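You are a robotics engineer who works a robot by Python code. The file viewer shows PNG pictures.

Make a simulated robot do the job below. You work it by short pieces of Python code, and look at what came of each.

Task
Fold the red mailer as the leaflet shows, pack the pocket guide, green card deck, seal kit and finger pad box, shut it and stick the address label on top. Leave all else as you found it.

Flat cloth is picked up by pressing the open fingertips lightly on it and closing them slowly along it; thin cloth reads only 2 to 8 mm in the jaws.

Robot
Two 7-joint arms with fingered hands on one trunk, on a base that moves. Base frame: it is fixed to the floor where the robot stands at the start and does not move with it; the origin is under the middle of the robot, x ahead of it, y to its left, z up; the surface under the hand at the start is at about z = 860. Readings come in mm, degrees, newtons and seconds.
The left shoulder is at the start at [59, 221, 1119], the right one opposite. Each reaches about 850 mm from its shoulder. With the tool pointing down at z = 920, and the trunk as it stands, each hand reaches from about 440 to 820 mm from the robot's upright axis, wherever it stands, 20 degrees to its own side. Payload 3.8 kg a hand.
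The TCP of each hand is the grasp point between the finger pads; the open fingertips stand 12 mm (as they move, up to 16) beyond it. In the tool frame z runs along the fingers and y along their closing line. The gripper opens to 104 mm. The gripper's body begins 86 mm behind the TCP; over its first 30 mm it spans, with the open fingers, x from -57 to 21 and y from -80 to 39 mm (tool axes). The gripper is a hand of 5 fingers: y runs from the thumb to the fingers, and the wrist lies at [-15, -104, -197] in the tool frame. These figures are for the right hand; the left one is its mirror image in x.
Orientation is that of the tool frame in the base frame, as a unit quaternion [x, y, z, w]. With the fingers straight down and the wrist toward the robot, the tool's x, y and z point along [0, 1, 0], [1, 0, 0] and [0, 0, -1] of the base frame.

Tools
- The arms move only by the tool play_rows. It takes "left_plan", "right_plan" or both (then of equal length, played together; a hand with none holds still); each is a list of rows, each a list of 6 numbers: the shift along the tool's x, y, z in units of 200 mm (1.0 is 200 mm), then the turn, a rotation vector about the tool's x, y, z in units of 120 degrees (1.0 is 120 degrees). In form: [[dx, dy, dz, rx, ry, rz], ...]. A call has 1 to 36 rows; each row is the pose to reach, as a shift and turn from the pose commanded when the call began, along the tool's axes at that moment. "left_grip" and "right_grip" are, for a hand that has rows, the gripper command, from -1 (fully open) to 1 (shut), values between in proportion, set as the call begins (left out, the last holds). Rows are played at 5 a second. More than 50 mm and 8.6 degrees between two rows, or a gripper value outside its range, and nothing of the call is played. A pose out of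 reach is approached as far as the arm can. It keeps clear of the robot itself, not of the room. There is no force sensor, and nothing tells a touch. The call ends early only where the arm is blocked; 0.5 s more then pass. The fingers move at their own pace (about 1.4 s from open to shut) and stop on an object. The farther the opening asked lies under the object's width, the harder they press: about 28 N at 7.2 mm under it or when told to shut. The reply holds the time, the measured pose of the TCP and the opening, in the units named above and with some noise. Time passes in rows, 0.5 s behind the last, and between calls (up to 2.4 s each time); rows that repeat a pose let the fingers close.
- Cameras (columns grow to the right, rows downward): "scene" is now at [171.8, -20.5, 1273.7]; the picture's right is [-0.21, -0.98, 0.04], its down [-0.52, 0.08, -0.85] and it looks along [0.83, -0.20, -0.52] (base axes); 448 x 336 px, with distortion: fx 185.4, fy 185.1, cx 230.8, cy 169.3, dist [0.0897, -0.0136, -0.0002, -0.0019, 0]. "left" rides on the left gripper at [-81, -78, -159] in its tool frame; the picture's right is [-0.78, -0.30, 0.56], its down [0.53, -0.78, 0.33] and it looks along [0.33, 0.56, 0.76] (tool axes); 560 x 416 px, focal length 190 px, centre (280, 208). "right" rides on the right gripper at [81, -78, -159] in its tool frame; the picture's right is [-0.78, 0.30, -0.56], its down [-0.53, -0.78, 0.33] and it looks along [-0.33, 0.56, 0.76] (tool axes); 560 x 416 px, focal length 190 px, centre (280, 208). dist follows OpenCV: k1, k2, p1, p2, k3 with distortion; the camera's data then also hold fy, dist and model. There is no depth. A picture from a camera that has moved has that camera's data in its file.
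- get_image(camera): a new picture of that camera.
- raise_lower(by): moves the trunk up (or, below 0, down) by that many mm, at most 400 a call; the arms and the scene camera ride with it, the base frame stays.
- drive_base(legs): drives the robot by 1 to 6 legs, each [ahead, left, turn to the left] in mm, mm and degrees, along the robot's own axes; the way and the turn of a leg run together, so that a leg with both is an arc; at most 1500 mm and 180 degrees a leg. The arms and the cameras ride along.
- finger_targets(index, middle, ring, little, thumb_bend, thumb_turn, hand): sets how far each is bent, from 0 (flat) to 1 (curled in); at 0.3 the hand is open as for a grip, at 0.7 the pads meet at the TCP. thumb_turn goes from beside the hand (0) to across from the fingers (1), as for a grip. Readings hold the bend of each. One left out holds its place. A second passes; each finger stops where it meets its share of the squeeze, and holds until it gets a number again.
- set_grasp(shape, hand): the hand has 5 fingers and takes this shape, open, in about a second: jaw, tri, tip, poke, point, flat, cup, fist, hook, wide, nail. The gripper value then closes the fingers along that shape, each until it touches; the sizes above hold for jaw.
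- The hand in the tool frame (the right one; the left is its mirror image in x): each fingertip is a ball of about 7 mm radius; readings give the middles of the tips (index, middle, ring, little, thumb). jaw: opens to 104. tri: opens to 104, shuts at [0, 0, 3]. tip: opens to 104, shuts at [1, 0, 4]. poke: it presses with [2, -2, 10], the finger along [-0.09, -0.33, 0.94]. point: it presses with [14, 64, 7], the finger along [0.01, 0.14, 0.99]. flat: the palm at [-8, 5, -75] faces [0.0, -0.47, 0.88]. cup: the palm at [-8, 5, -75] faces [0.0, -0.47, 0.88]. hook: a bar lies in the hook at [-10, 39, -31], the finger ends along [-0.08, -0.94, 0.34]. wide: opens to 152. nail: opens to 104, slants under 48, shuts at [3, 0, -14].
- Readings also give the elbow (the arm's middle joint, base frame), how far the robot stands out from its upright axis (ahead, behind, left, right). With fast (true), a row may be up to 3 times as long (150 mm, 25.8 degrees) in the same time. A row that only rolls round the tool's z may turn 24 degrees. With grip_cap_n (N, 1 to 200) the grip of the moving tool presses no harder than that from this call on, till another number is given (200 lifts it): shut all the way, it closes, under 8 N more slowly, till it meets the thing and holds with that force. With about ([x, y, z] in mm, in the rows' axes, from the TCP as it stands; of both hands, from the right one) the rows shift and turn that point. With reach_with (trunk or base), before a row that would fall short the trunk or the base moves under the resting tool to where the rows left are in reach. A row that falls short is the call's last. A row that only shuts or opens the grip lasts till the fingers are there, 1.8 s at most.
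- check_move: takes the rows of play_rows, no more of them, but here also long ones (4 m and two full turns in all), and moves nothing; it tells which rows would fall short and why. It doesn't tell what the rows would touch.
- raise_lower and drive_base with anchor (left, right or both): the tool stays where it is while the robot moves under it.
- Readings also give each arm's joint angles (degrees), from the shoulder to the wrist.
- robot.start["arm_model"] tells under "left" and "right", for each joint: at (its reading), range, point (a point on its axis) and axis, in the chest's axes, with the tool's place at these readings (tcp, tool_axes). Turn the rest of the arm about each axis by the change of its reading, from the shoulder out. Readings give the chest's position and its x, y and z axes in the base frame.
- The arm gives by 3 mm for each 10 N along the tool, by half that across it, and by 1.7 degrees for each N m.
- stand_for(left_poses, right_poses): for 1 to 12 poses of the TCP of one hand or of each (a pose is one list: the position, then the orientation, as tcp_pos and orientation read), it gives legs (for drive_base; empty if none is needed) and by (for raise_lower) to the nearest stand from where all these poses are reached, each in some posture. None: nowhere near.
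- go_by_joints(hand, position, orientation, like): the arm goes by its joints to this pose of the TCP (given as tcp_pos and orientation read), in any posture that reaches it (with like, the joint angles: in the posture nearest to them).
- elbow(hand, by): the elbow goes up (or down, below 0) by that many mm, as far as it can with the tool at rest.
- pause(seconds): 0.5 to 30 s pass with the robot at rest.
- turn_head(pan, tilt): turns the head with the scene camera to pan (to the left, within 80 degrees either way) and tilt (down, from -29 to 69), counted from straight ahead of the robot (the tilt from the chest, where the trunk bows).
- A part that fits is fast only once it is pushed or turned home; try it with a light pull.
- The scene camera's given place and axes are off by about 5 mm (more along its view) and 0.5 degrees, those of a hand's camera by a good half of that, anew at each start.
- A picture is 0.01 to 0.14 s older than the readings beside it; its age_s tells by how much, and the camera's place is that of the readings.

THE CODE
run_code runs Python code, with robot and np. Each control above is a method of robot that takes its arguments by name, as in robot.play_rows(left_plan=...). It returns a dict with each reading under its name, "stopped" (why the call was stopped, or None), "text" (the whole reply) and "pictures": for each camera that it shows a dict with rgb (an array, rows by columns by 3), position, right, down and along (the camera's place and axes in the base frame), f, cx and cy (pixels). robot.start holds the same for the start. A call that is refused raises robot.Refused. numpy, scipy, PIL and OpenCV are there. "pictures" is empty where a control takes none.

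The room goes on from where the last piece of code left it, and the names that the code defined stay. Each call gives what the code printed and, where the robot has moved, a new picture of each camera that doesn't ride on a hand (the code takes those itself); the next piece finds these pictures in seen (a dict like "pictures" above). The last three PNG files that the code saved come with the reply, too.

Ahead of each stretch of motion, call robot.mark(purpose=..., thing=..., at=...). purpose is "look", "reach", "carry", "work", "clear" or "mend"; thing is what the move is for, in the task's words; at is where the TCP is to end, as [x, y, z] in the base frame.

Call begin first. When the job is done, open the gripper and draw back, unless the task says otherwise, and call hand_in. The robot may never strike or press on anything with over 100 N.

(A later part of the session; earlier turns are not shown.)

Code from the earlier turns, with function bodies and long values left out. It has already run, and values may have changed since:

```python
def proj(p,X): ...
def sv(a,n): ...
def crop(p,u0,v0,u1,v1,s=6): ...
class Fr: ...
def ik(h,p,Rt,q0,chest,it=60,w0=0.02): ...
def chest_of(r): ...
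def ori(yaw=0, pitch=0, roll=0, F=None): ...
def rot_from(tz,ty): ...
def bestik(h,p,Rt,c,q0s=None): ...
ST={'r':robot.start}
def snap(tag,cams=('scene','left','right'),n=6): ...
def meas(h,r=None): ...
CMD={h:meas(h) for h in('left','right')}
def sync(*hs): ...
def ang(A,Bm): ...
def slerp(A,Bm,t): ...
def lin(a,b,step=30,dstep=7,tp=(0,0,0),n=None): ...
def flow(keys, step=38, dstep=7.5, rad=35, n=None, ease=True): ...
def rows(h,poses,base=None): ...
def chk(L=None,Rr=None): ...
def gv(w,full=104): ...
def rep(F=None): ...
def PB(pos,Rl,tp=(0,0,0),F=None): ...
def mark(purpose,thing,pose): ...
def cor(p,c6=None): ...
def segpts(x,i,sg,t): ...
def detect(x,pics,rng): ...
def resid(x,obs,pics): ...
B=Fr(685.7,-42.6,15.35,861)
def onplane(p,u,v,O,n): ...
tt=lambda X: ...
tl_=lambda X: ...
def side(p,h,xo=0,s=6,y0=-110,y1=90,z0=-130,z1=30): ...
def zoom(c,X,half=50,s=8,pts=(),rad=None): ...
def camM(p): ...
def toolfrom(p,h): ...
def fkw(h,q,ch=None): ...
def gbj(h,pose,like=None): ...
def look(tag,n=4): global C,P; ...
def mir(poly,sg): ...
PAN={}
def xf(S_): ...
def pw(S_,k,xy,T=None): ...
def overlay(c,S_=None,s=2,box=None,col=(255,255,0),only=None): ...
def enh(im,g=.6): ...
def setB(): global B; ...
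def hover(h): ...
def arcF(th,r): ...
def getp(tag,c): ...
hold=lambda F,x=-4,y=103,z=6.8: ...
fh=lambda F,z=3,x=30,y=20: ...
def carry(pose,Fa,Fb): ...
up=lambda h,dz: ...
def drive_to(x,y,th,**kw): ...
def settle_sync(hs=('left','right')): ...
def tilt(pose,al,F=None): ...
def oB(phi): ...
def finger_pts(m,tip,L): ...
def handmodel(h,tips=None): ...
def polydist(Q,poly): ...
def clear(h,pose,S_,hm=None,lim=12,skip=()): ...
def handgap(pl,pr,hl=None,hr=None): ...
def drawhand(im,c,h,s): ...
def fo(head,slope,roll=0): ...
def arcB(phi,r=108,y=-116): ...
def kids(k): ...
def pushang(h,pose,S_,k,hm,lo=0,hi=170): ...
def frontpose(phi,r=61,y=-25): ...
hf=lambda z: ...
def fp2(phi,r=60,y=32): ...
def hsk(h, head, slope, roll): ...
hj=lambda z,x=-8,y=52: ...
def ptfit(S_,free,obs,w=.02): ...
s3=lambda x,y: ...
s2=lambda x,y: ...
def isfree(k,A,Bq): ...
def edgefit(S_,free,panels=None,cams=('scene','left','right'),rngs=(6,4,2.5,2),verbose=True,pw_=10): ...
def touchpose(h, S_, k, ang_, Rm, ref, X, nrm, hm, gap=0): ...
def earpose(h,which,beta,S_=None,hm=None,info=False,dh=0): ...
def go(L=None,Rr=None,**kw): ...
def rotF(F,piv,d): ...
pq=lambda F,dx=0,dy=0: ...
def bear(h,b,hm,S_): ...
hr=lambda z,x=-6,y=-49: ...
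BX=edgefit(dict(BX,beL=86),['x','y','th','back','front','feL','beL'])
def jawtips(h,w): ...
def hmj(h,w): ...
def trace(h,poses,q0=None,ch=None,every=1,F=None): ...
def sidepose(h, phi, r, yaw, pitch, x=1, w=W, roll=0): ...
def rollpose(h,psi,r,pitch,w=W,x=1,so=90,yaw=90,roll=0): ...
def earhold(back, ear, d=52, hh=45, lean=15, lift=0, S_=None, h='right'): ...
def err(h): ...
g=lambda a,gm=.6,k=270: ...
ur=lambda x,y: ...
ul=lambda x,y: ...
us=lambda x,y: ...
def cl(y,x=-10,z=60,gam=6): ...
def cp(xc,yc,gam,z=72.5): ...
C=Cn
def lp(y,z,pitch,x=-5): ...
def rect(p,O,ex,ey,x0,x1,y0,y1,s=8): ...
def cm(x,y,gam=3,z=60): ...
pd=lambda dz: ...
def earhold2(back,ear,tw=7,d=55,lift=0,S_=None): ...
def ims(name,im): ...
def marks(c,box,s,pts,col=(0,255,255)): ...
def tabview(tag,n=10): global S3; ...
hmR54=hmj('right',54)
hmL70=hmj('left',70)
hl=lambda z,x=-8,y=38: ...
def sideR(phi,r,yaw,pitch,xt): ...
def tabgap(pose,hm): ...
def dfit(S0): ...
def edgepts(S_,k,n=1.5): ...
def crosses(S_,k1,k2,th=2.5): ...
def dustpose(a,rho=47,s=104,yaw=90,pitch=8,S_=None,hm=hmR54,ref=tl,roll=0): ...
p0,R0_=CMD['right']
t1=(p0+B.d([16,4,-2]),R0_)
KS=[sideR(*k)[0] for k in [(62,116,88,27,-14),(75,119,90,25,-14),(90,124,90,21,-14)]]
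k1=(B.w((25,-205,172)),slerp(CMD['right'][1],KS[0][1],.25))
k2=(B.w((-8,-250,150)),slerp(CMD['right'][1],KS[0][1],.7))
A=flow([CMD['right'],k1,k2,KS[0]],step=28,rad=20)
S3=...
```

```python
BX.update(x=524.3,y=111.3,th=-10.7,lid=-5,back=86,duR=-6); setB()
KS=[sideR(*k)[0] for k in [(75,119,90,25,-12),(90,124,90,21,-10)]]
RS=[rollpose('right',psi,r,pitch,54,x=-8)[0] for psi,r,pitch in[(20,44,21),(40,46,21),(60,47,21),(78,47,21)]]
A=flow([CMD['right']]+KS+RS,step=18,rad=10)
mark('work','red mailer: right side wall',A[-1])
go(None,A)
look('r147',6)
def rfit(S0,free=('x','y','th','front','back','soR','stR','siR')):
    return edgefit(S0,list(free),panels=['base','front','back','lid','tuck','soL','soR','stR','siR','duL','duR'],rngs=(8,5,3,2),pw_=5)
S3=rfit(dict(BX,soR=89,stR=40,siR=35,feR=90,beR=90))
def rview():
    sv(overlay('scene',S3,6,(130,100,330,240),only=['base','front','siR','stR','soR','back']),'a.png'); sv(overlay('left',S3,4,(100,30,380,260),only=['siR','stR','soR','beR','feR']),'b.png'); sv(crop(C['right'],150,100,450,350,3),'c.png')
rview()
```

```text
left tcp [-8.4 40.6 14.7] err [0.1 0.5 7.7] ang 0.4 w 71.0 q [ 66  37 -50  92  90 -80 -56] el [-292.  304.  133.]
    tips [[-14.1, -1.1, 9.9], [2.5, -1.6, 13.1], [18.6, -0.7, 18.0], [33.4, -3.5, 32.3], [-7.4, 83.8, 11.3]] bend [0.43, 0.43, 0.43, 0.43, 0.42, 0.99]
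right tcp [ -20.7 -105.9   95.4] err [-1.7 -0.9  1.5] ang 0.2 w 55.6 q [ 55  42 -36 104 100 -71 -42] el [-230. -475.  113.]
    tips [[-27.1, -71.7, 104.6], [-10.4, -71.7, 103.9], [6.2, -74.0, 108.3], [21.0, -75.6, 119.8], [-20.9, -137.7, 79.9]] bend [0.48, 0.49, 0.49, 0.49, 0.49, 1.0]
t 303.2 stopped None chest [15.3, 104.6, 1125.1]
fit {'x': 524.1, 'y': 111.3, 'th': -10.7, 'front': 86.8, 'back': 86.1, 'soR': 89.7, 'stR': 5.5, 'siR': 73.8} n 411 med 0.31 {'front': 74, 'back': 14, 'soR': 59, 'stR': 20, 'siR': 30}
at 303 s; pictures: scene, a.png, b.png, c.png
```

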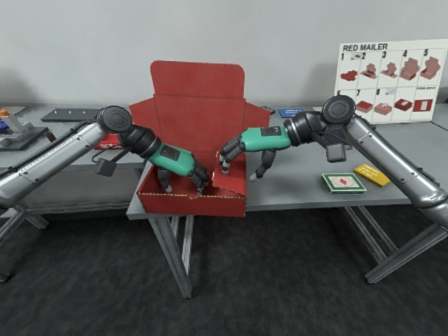

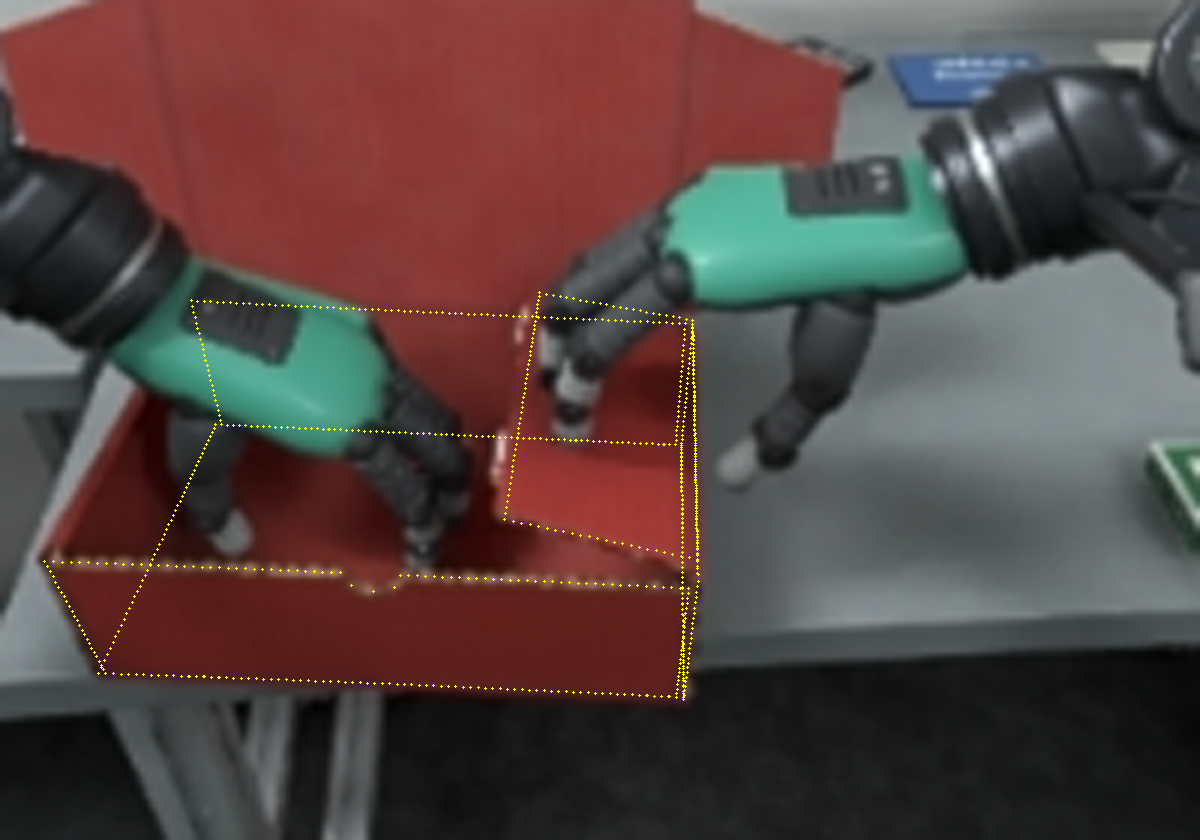

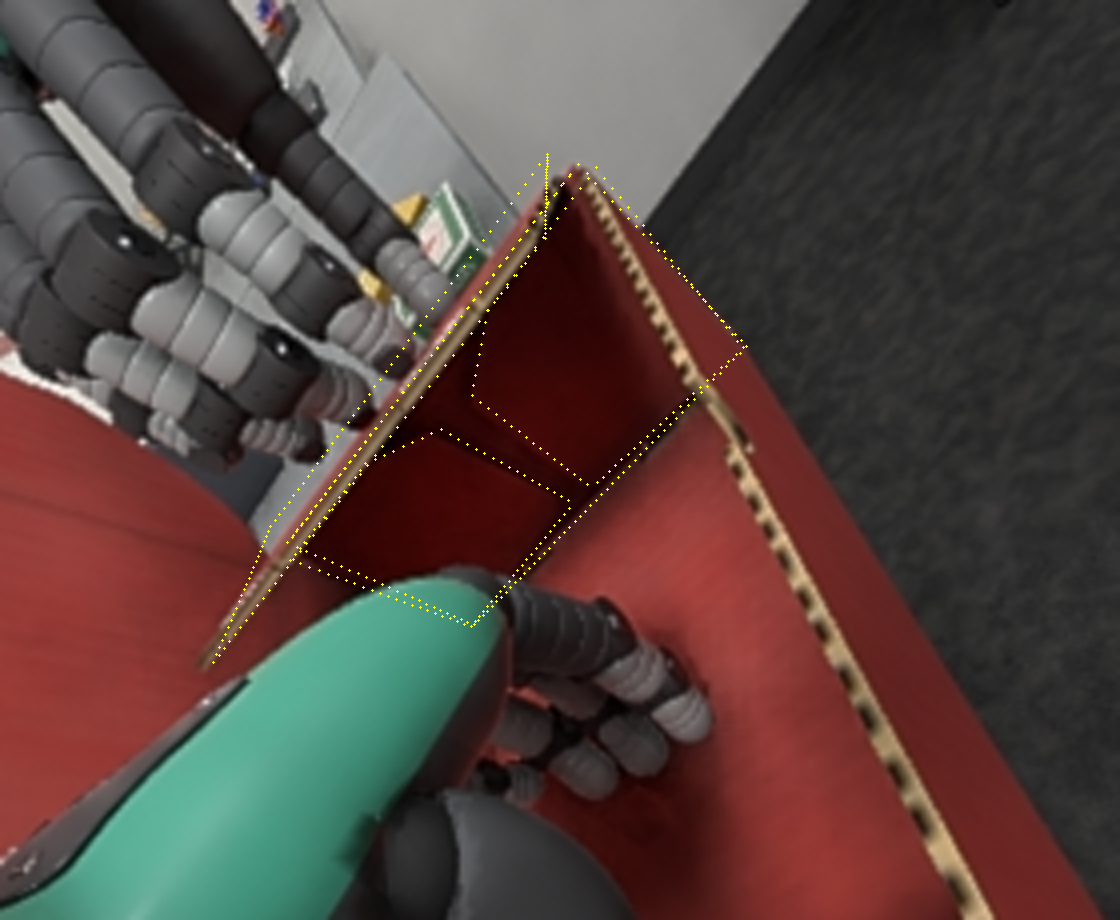

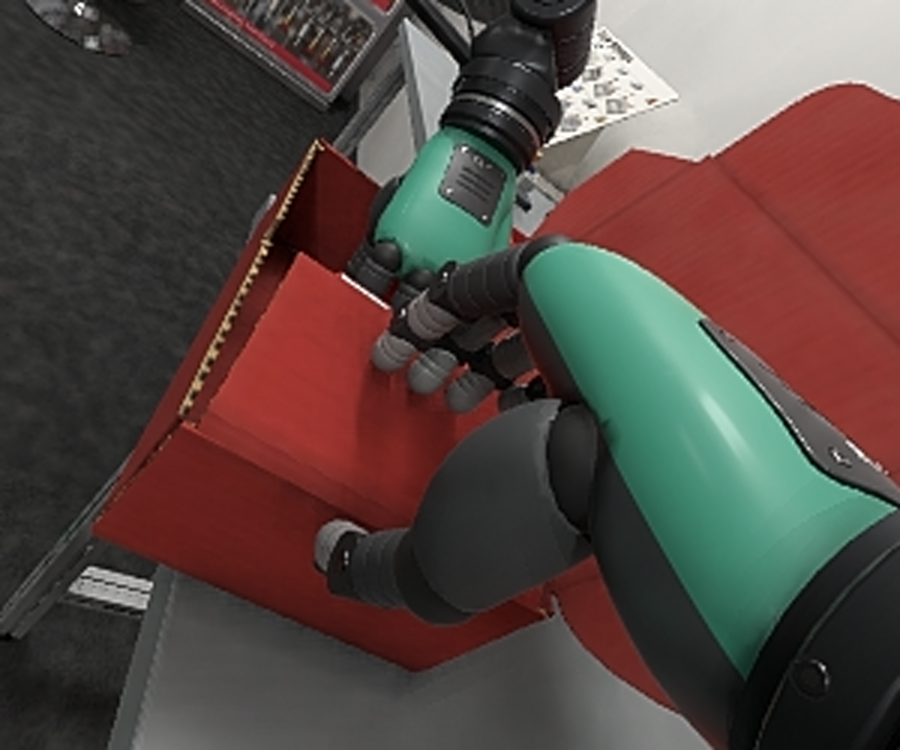

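```python
def rollpose2(h,psi,r,pitch,w=54,x=-8,so=90,st=None):
    sg=1 if h=='left' else -1; k='siL' if h=='left' else 'siR'; s=k[-1]; st=min(psi,st or 82)
    S_=dict(BX,**{'so'+s:so,'st'+s:st,k:psi-st}); Rm=B.R@ori(-sg*90,pitch,0)
    X=pw(S_,k,np.array([x,sg*(203.5+r)])); nrm=-xf(S_)[k][0][:,2]
    Xs,rr,nm=hmj(h,w); tp=jawtips(h,w)[1]; p=X-Rm@tp; T=xf(S_); fm=np.array([not n.startswith('thumb') for n in nm])
    for d in np.arange(40,-10,-.5):
        Q=(p+nrm*d+Xs@Rm.T-T[k][1])@T[k][0]; dd=np.where(fm,polydist(Q,PAN[k][3])-rr-.5,99); i=np.argmin(dd)
        if dd[i]<0: return (p+nrm*d,Rm),(nm[i],Q[i,:2].round().tolist()),S_
RS=[]
for psi,r,pitch in[(85,42,21),(97,43,20),(110,46,18),(122,50,15.5),(134,55,13),(144,58,11)]:
    ps,inf,S_=rollpose2('right',psi,r,pitch); RS.append(ps)
    print(psi,B.l(ps[0]).round(),inf,clear('right',ps,S_,hmR54,9,skip=('siR',)),handgap(meas('left'),ps,hmL70,hmR54))
mark('work','red mailer: right inner panel',RS[2])
go(None,RS[:3])
look('r148',6)
S3=rfit(dict(BX,soR=89,stR=80,siR=28,feR=90,beR=90),free=('x','y','th','front','back','soR','siR')); rview()
```

```text
85 [ -19. -105.   83.] ('middle3', [-8.0, -245.0]) {'feR': ('thumb3', 7), 'soR': ('thumb3', 7)} ('middle1', 'middle3', 52)
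97 [ -19. -103.   74.] ('middle3', [-8.0, -246.0]) {'feR': ('thumb3', 5), 'soR': ('thumb3', 4)} ('middle1', 'middle3', 45)
110 [ -19. -100.   65.] ('middle3', [-8.0, -250.0]) {'feR': ('thumb3', 3), 'soR': ('thumb3', 2), 'stR': ('thumb2', 7)} ('middle1', 'middle2', 37)
122 [ -19. -100.   54.] ('middle3', [-8.0, -253.0]) {'feR': ('thumb3', 3), 'soR': ('thumb3', 2), 'stR': ('thumb2', 8)} ('middle1', 'middle2', 29)
134 [ -19. -101.   43.] ('middle3', [-8.0, -259.0]) {'feR': ('thumb3', 5), 'soR': ('thumb3', 4), 'stR': ('thumb1', 8)} ('middle1', 'middle2', 24)
144 [ -19. -105.   35.] ('middle3', [-8.0, -261.0]) {'soR': ('thumb3', 9)} ('middle1', 'middle2', 26)
left tcp [-8.8 39.9 14.7] err [-0.3 -0.3  7.7] ang 0.5 w 70.6 q [ 65  37 -50  92  90 -80 -56] el [-292.  304.  133.]
    tips [[-14.5, -1.9, 10.1], [2.2, -2.4, 13.4], [18.2, -1.5, 18.3], [33.0, -4.2, 32.7], [-7.8, 83.0, 11.1]] bend [0.43, 0.43, 0.43, 0.43, 0.43, 0.99]
right tcp [ -21.6 -100.    67. ] err [-2.6  0.1  2. ] ang 0.5 w 54.3 q [ 54  41 -38 103  96 -70 -42] el [-235. -473.  109.]
    tips [[-26.7, -66.5, 74.3], [-11.0, -66.2, 73.4], [5.2, -67.5, 78.5], [19.8, -68.5, 90.2], [-21.7, -132.6, 53.1]] bend [0.49, 0.49, 0.49, 0.49, 0.49, 1.0]
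t 304.4 stopped None chest [15.3, 105.0, 1125.1]
fit {'x': 522.6, 'y': 111.2, 'th': -10.9, 'front': 88.2, 'back': 86.8, 'soR': 90.1, 'siR': 26.5} n 424 med 0.38 {'front': 89, 'back': 4, 'soR': 59, 'siR': 21}
at 304 s; pictures: scene, a.png, b.png, c.png
```

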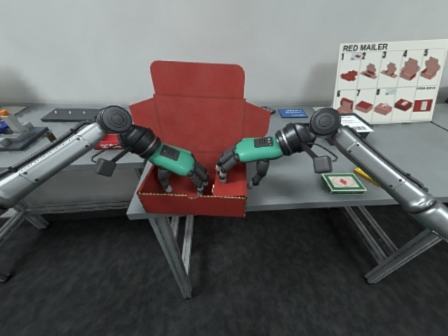

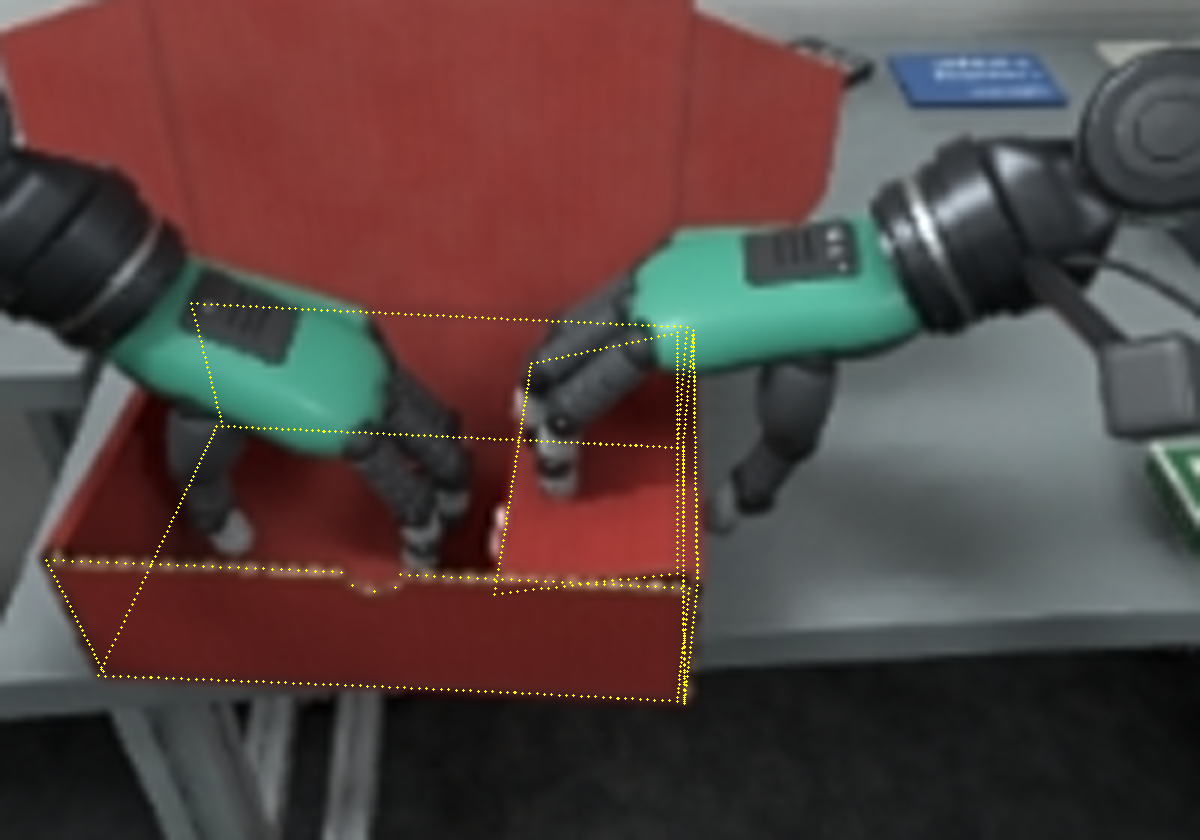

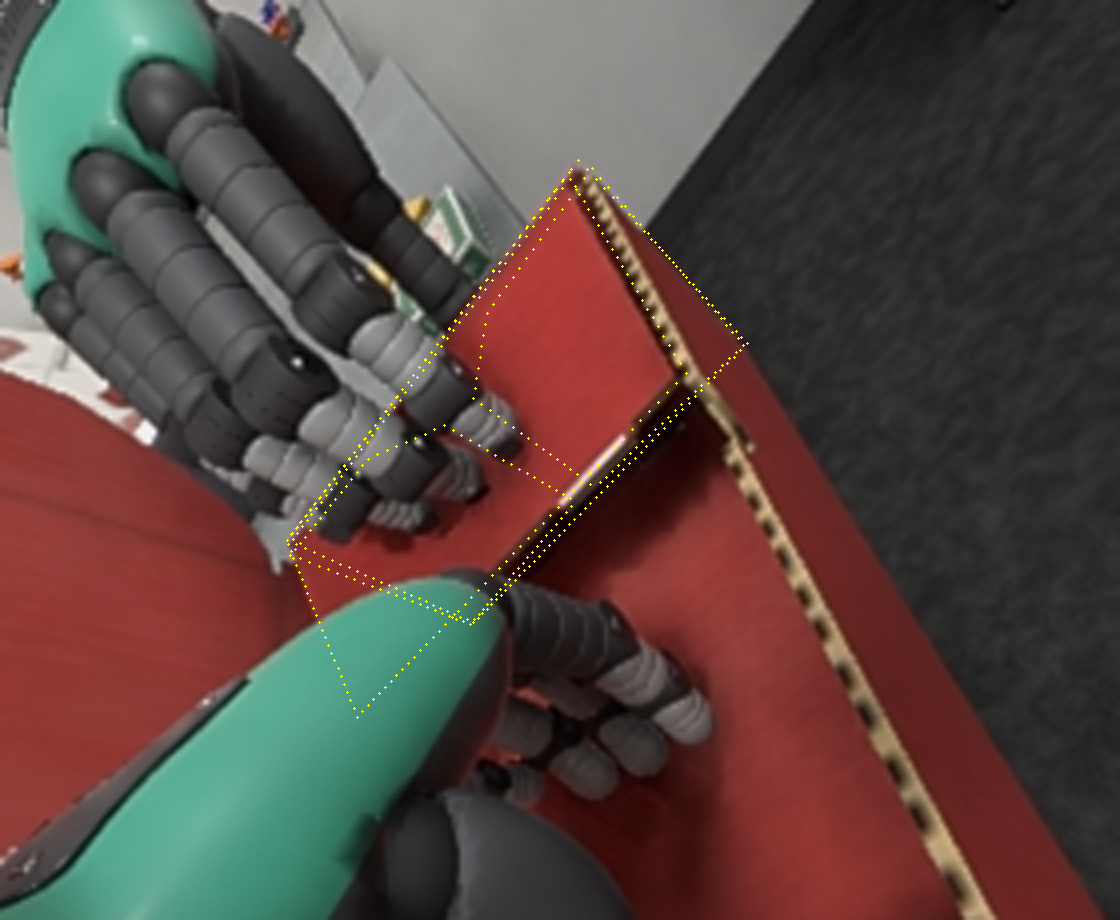

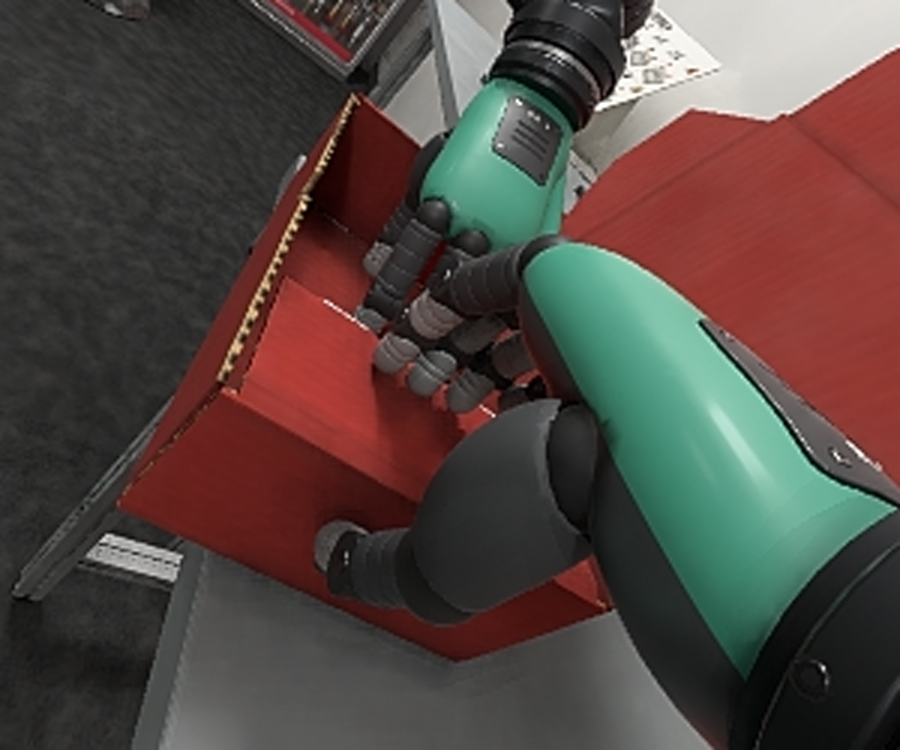

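```python
BX.update(x=523.5,y=111.3,th=-10.8); setB()
RS=[rollpose2('right',psi,r,pitch)[0] for psi,r,pitch in[(122,50,15.5),(134,55,13),(144,57,10)]]
pin=PB((-15,-117,31),ori(90,4,0))
mark('work','red mailer: right inner panel',pin)
go(None,RS,quiet=True); print(err('right'),ST['r']['right_bend'])
assert err('right')[2]<5
go(None,lin(CMD['right'],pin,n=2)+[pin]*4,rg=1)
look('r149',8)
S3=rfit(dict(BX,soR=89,stR=85,siR=95,feR=90,beR=90),free=('x','y','th','z','rx','front','back','soR'))
def tabR():
    pts=[pw(S3,'base',np.array([x,-y,1.5])) for y in (90,100,112.3) for x in np.r_[np.linspace(-55,-26,6),np.linspace(26,55,6)]]
    uv=proj(C['left'],np.array(pts)); c=uv.mean(0).astype(int); bx=(c[0]-40,c[1]-55,c[0]+40,c[1]+35)
    sv(np.hstack([g(crop(C['left'],*bx,9),.7),marks('left',bx,9,pts)]),'a.png')
    sv(overlay('scene',S3,6,(130,100,330,240),only=['base','front','siR','stR','soR','back']),'b.png'); sv(crop(C['right'],170,140,400,350,4),'c.png')
tabR()
```

```text
[-2.8  1.6  1.8] [0.49, 0.49, 0.49, 0.49, 0.49, 1.0]
left tcp [-8.1 40.1 14.6] err [-0.3 -0.2  7.6] ang 0.2 w 69.6 q [ 65  37 -50  92  90 -80 -56] el [-294.  305.  135.]
    tips [[-13.6, -1.6, 9.9], [3.0, -2.1, 13.1], [19.0, -1.1, 18.0], [33.9, -3.9, 32.2], [-7.2, 83.3, 11.1]] bend [0.43, 0.43, 0.43, 0.43, 0.43, 0.99]
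right tcp [ -16.9 -117.    31.6] err [-1.9 -0.   0.6] ang 0.2 w 39.9 q [ 60  40 -45 101  87 -77 -37] el [-216. -464.  121.]
    tips [[-23.3, -81.4, 29.1], [-6.2, -82.7, 29.5], [9.9, -85.0, 34.3], [25.9, -92.3, 45.7], [-17.2, -134.2, 27.4]] bend [0.48, 0.49, 0.51, 0.58, 0.63, 1.0]
t 307.3 stopped None chest [16.4, 104.5, 1126.4]
fit {'x': 523.5, 'y': 111.1, 'th': -10.8, 'z': 861.3, 'rx': 0.1, 'front': 88.2, 'back': 87.0, 'soR': 87.2} n 398 med 0.36 {'front': 100, 'back': 1, 'soR': 38}
at 308 s; pictures: scene, a.png, b.png, c.png
```

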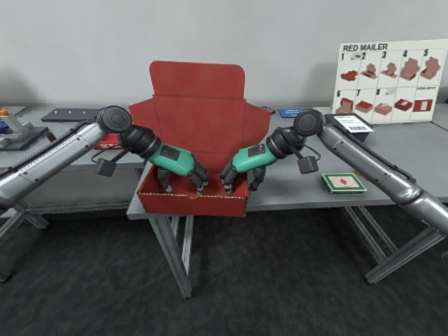

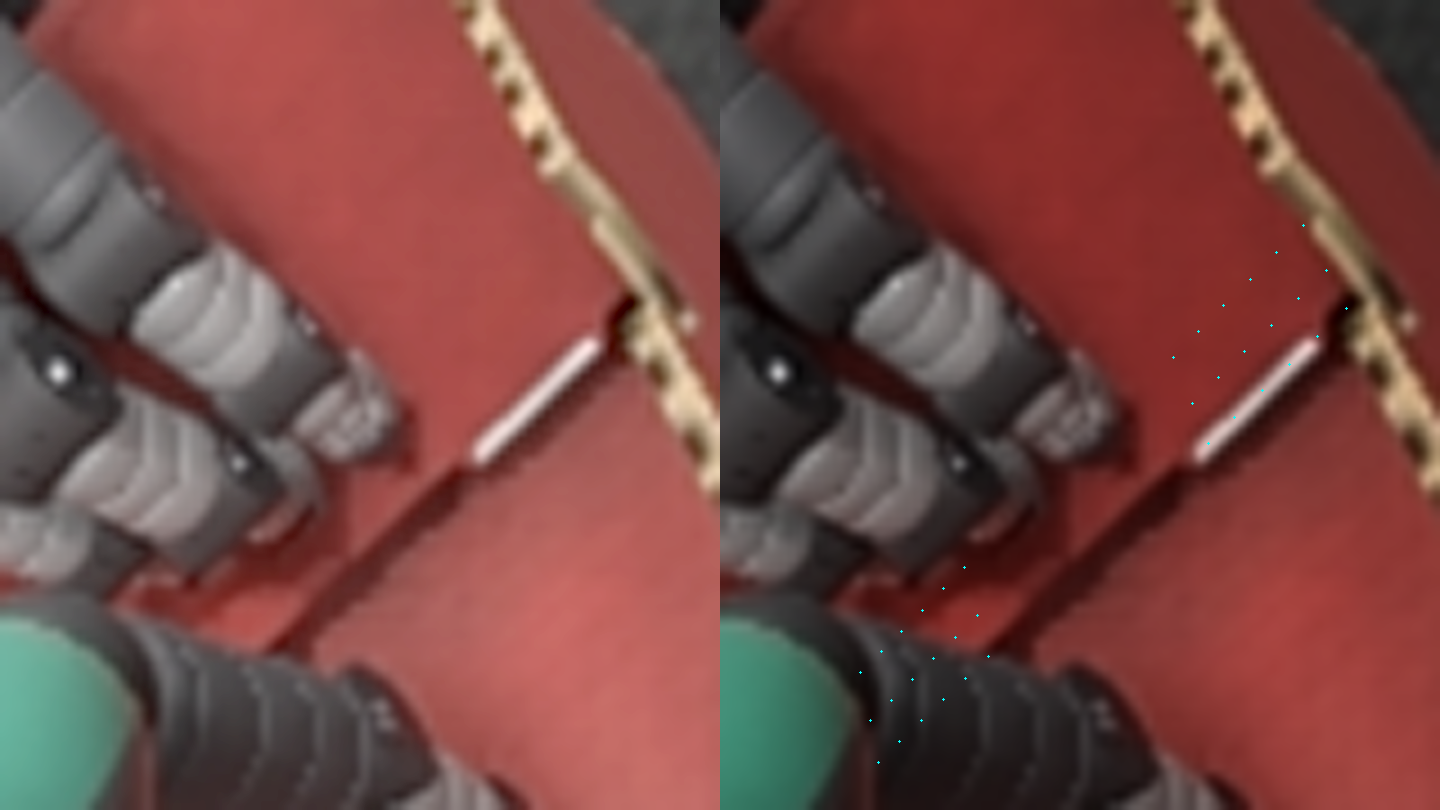

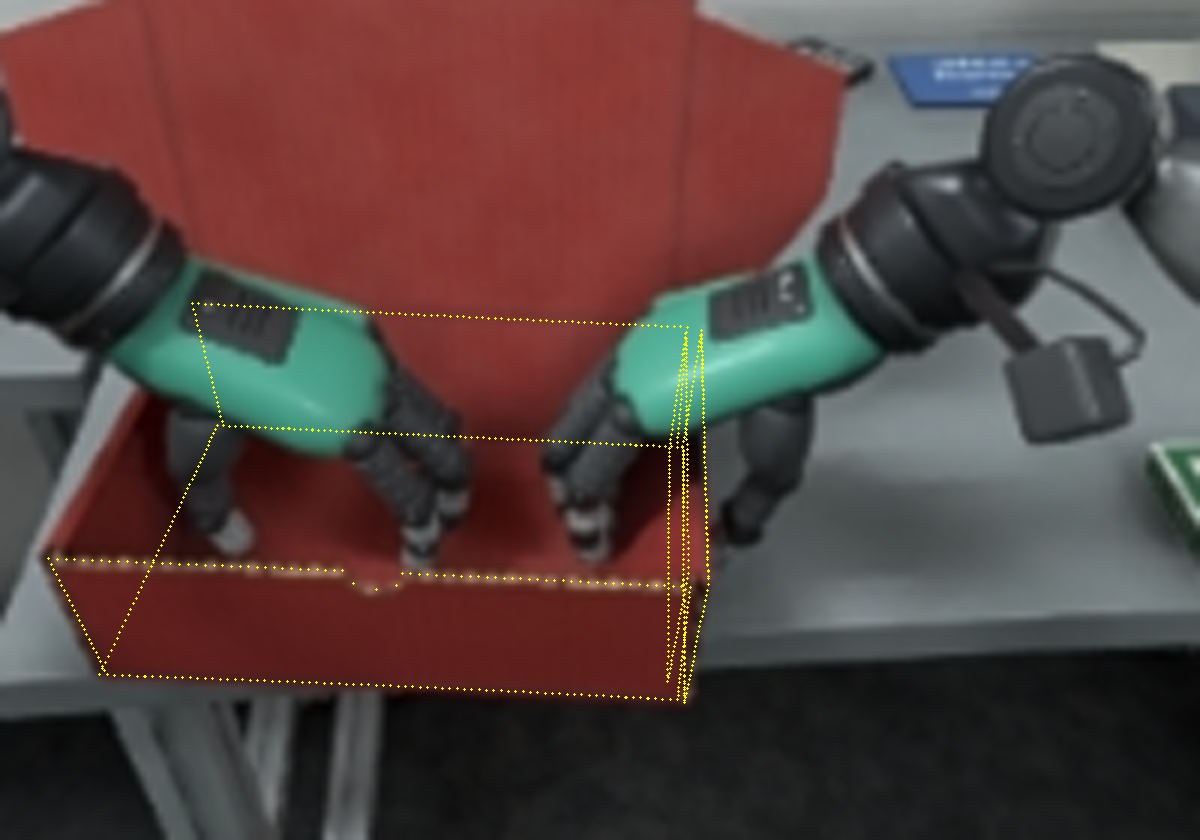

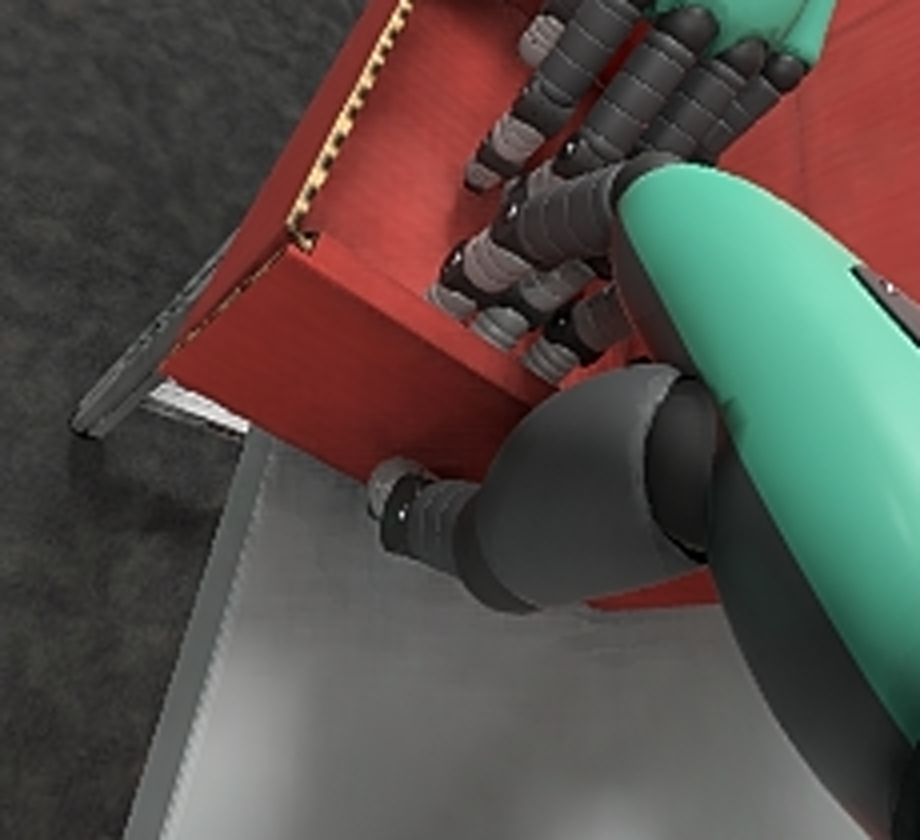

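```python
r=robot.pause(seconds=1.5); ST['r']=r; rep()
look('r150',8)
S3=rfit(dict(BX,soR=89,stR=85,siR=95,feR=90,beR=90),free=('x','y','th','z','rx','front','back','soR')); tabR()
```

```text
left tcp [-8.8 43.3 15.1] err [-1.   3.1  8.1] ang 0.5 w 67.6 q [ 65  37 -50  92  91 -80 -56] el [-290.  306.  137.]
    tips [[-14.0, 2.9, 10.8], [2.3, 1.1, 14.0], [18.3, 2.1, 18.8], [33.2, -0.5, 33.1], [-8.7, 85.2, 11.1]] bend [0.45, 0.43, 0.43, 0.43, 0.45, 0.99]
right tcp [ -16.3 -118.8   31.2] err [-1.3 -1.8  0.2] ang 0.1 w 26.6 q [ 60  40 -45 101  87 -77 -37] el [-216. -465.  122.]
    tips [[-21.7, -93.1, 29.9], [-5.1, -93.1, 29.6], [11.9, -92.8, 33.2], [26.5, -94.0, 45.1], [-17.1, -125.6, 29.1]] bend [0.56, 0.56, 0.56, 0.57, 0.65, 1.0]
t 309.1 stopped None chest [16.6, 104.1, 1126.4]
fit {'x': 523.6, 'y': 113.2, 'th': -10.9, 'z': 861.7, 'rx': -0.2, 'front': 88.0, 'back': 87.6, 'soR': 87.8} n 383 med 0.31 {'front': 95, 'back': 0, 'soR': 31}
at 309 s; pictures: scene, a.png, b.png, c.png
```

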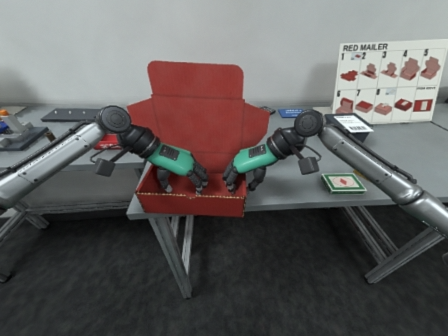

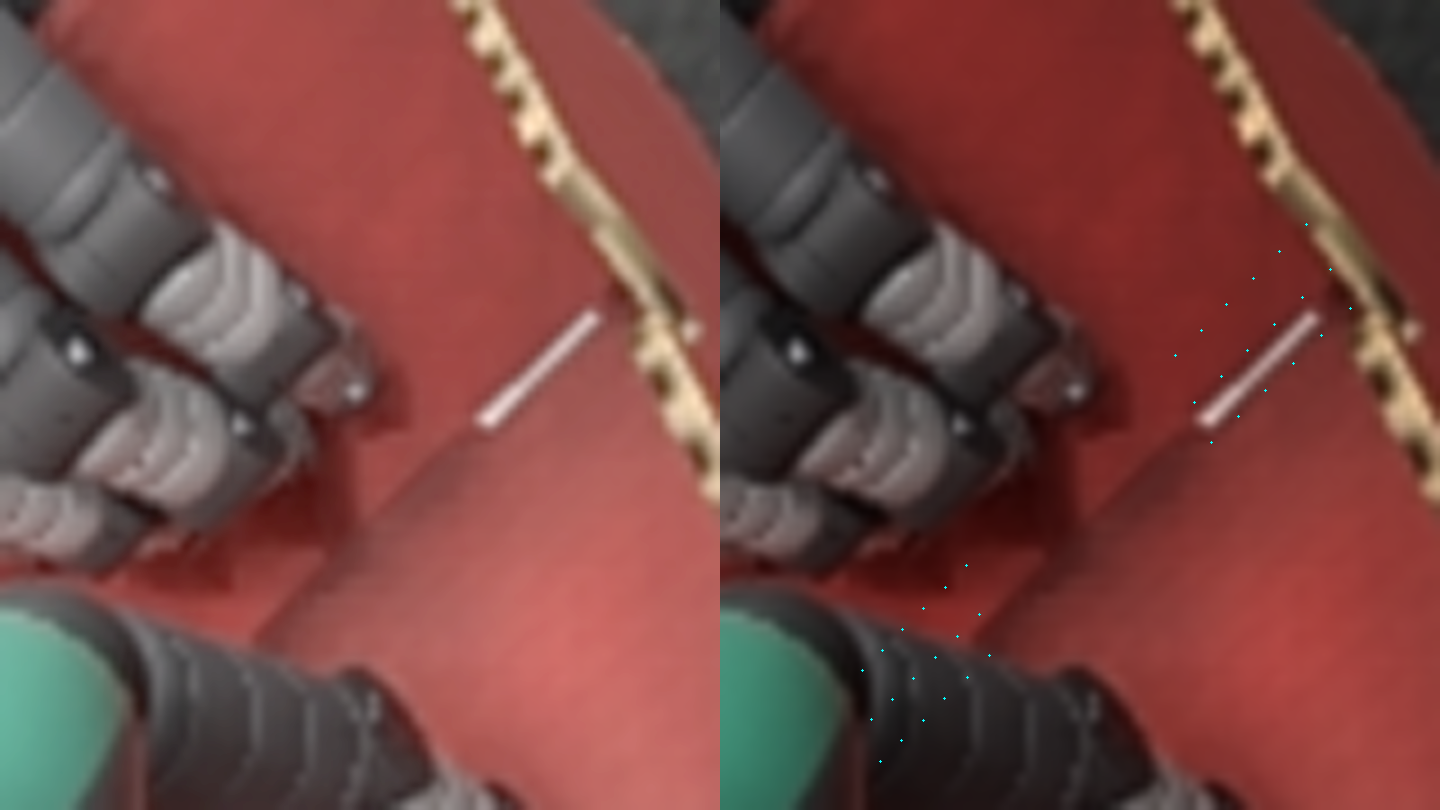

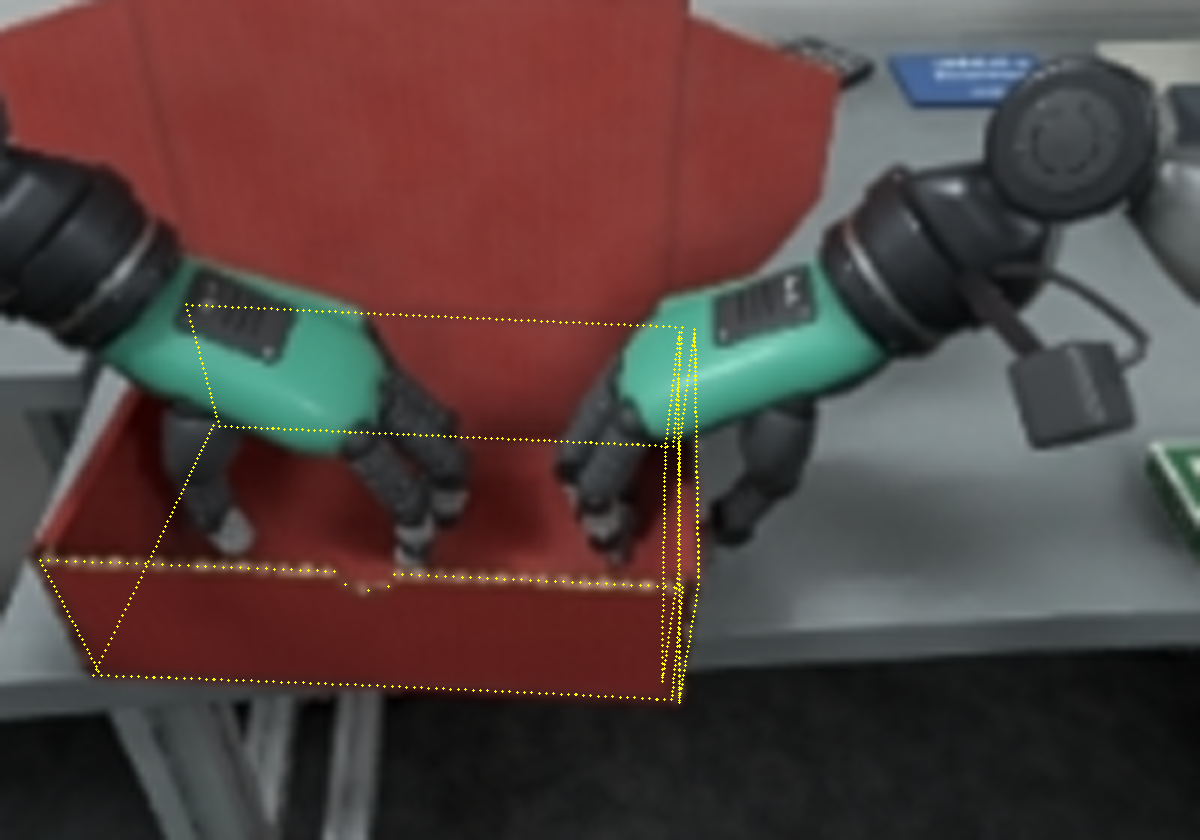

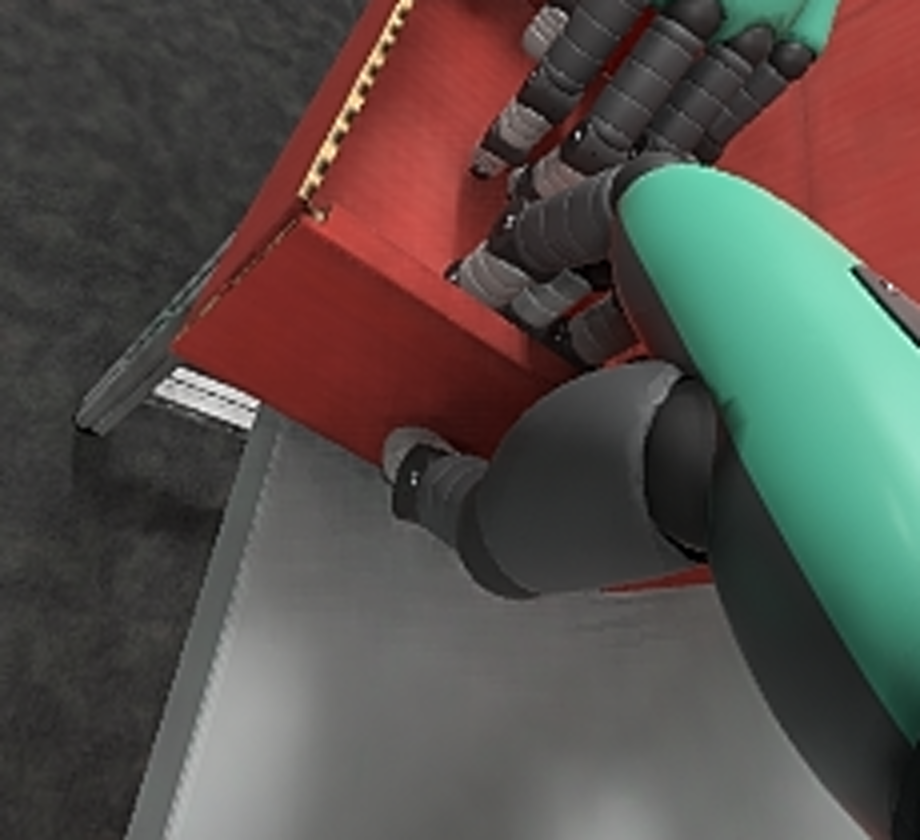

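```python
p0,R0_=CMD['right']
t1=(p0+B.d([0,-7,1]),R0_)
mark('work','red mailer: right inner panel',t1)
go(None,lin(CMD['right'],t1,n=3)+[t1]*2)
look('r151',8)
S3=rfit(dict(BX,soR=89,stR=85,siR=95,feR=90,beR=90),free=('x','y','th','z','rx','front','back','soR')); tabR()
```

```text
left tcp [-8.1 40.4 14.4] err [-0.3  0.1  7.4] ang 0.3 w 70.2 q [ 65  37 -50  92  90 -80 -56] el [-289.  305.  135.]
    tips [[-14.0, -3.9, 10.6], [3.0, -1.8, 13.0], [19.0, -0.8, 17.9], [33.8, -3.6, 32.2], [-7.9, 83.0, 11.7]] bend [0.42, 0.43, 0.43, 0.43, 0.43, 0.99]
right tcp [ -16.2 -124.5   31.6] err [-1.2 -0.5 -0.4] ang 0.2 w 22.1 q [ 60  41 -45 102  88 -77 -38] el [-220. -468.  123.]
    tips [[-22.0, -101.8, 30.3], [-4.8, -100.4, 30.8], [10.5, -100.7, 34.5], [26.7, -101.6, 45.3], [-17.0, -126.6, 30.8]] bend [0.58, 0.58, 0.58, 0.59, 0.74, 1.0]
t 310.6 stopped None chest [16.9, 104.3, 1126.4]
fit {'x': 524.2, 'y': 114.3, 'th': -10.8, 'z': 862.3, 'rx': -0.4, 'front': 87.9, 'back': 87.4, 'soR': 87.4} n 374 med 0.32 {'front': 88, 'back': 4, 'soR': 31}
at 311 s; pictures: scene, a.png, b.png, c.png
```

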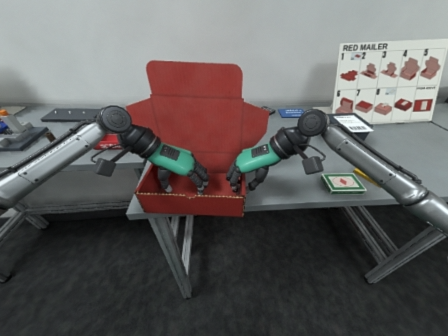

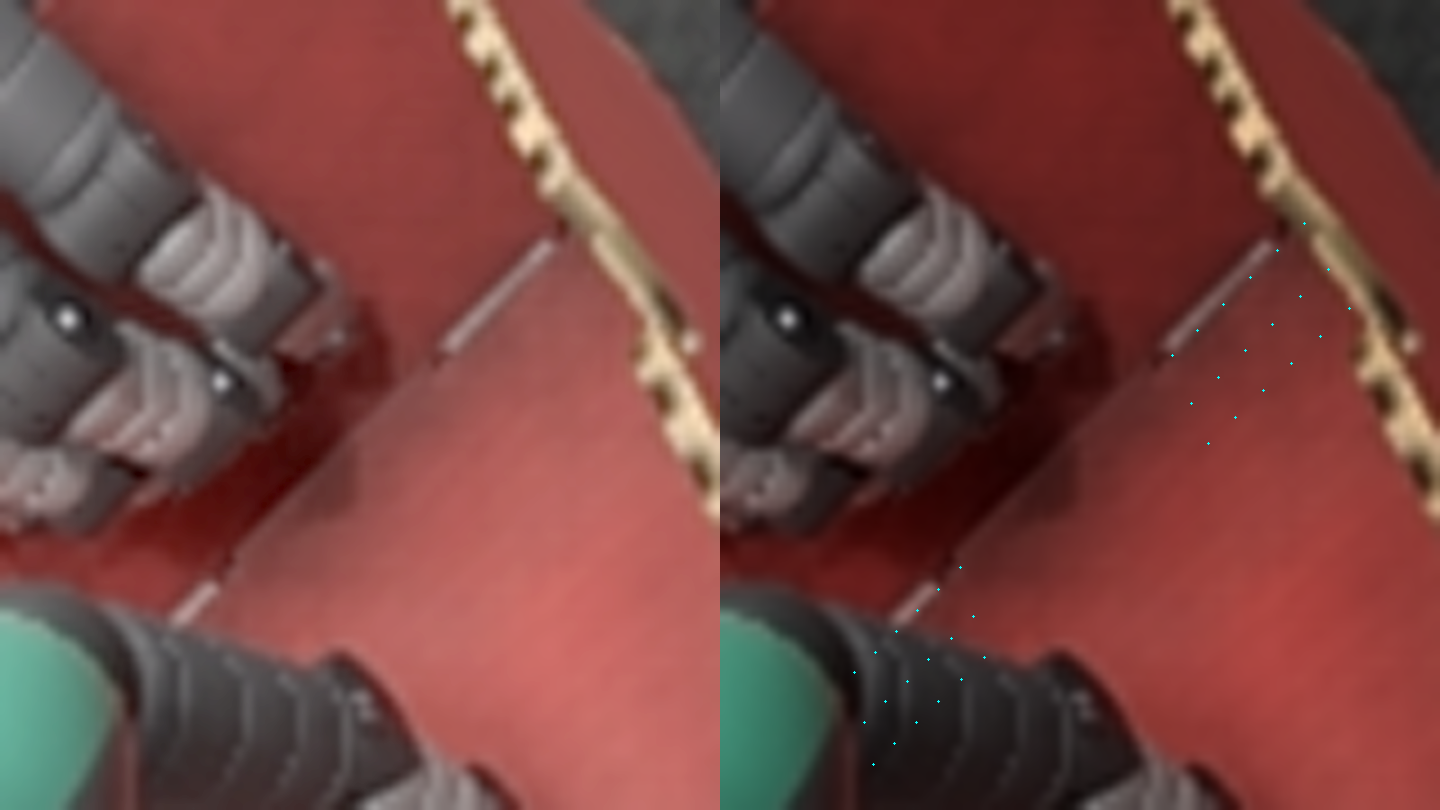

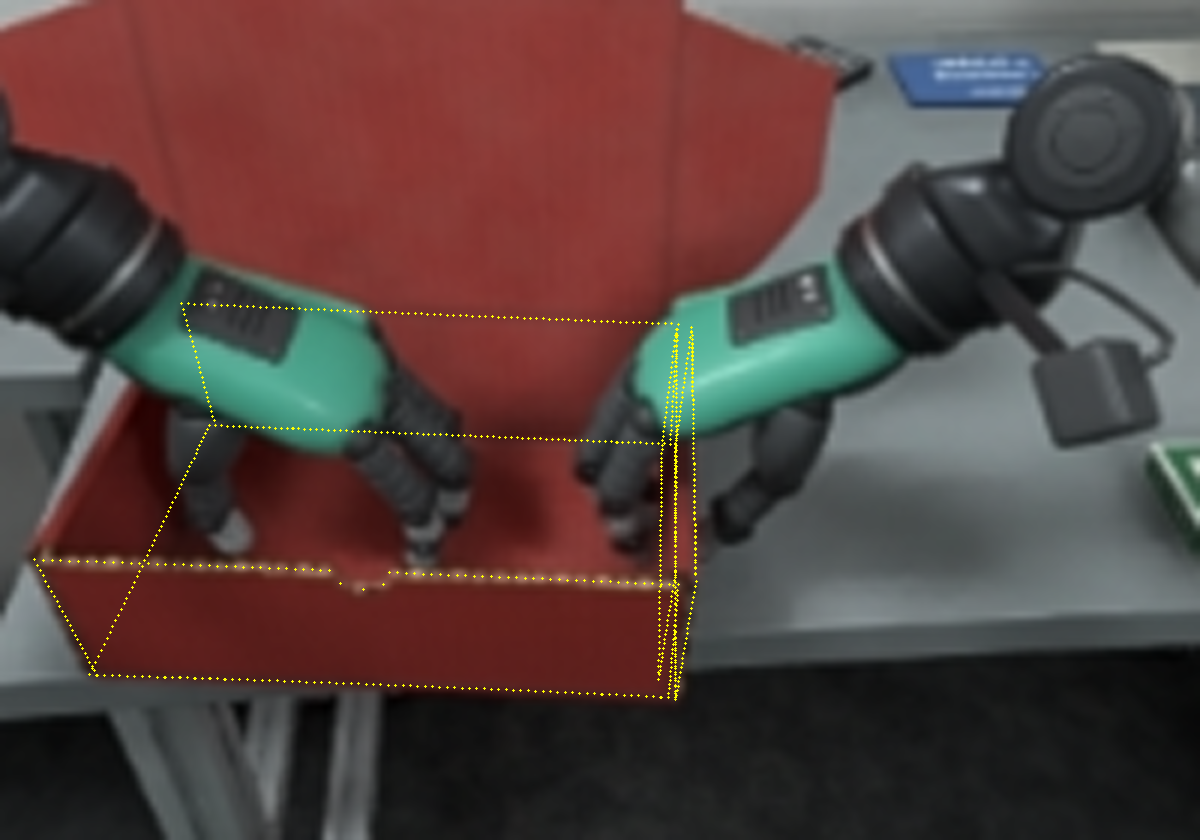

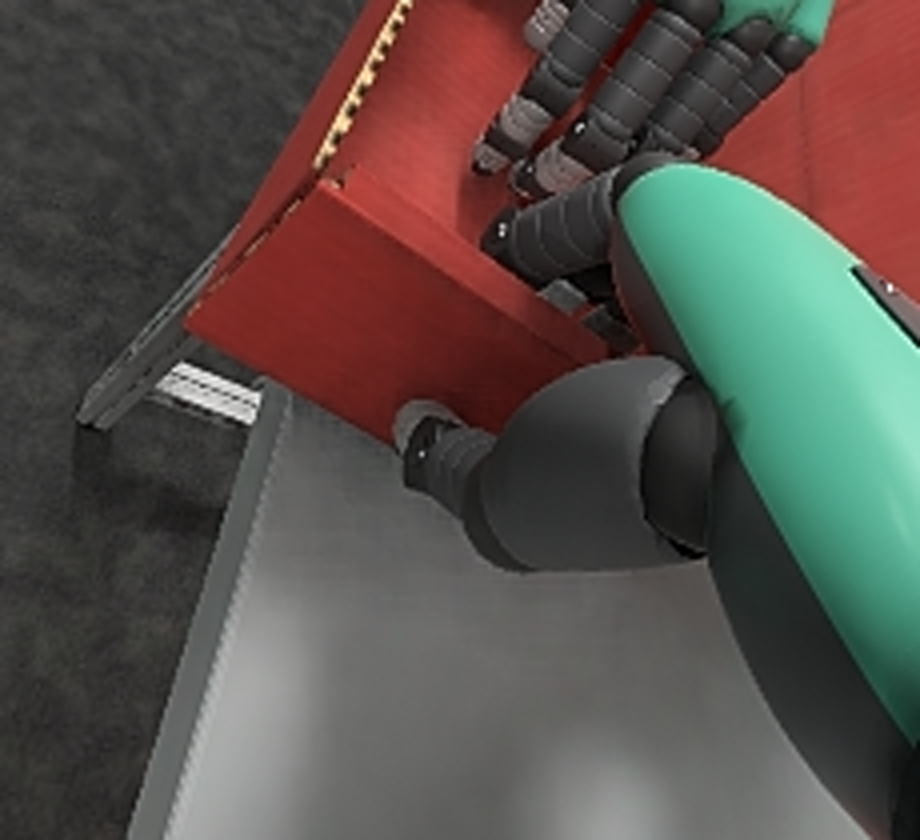

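```python
p0,R0_=CMD['right']
t1=(p0+B.d([0,0,-6]),R0_)
mark('work','red mailer: right inner panel tabs',t1)
go(None,lin(CMD['right'],t1,n=3),quiet=True)
r=robot.pause(seconds=2); ST['r']=r; rep()
look('r152',8)
S3=rfit(dict(BX,soR=89,stR=85,siR=95,feR=90,beR=90),free=('x','y','th','z','rx','front','back','soR')); tabR()
```

```text
left tcp [-8.2 40.9 15.5] err [-0.4  0.6  8.5] ang 0.5 w 70.4 q [ 65  37 -50  92  90 -80 -56] el [-291.  305.  134.]
    tips [[-14.2, -0.9, 11.5], [3.0, -1.3, 14.1], [19.0, -0.3, 19.1], [33.8, -3.0, 33.4], [-8.6, 84.2, 11.7]] bend [0.43, 0.43, 0.43, 0.43, 0.43, 0.99]
right tcp [ -16.5 -124.7   29.7] err [-1.5 -0.7  3.7] ang 0.4 w 15.0 q [ 59  41 -45 102  88 -77 -38] el [-221. -467.  123.]
    tips [[-23.1, -105.4, 29.0], [-5.6, -105.7, 28.6], [11.6, -105.9, 32.1], [26.5, -105.0, 43.6], [-16.2, -124.5, 28.4]] bend [0.63, 0.62, 0.62, 0.62, 0.74, 1.0]
t 314.5 stopped None chest [16.4, 104.6, 1124.4]
fit {'x': 525.6, 'y': 115.5, 'th': -10.9, 'z': 861.5, 'rx': -0.3, 'front': 88.0, 'back': 87.7, 'soR': 87.8} n 376 med 0.30 {'front': 93, 'back': 0, 'soR': 34}
at 314 s; pictures: scene, a.png, b.png, c.png
```

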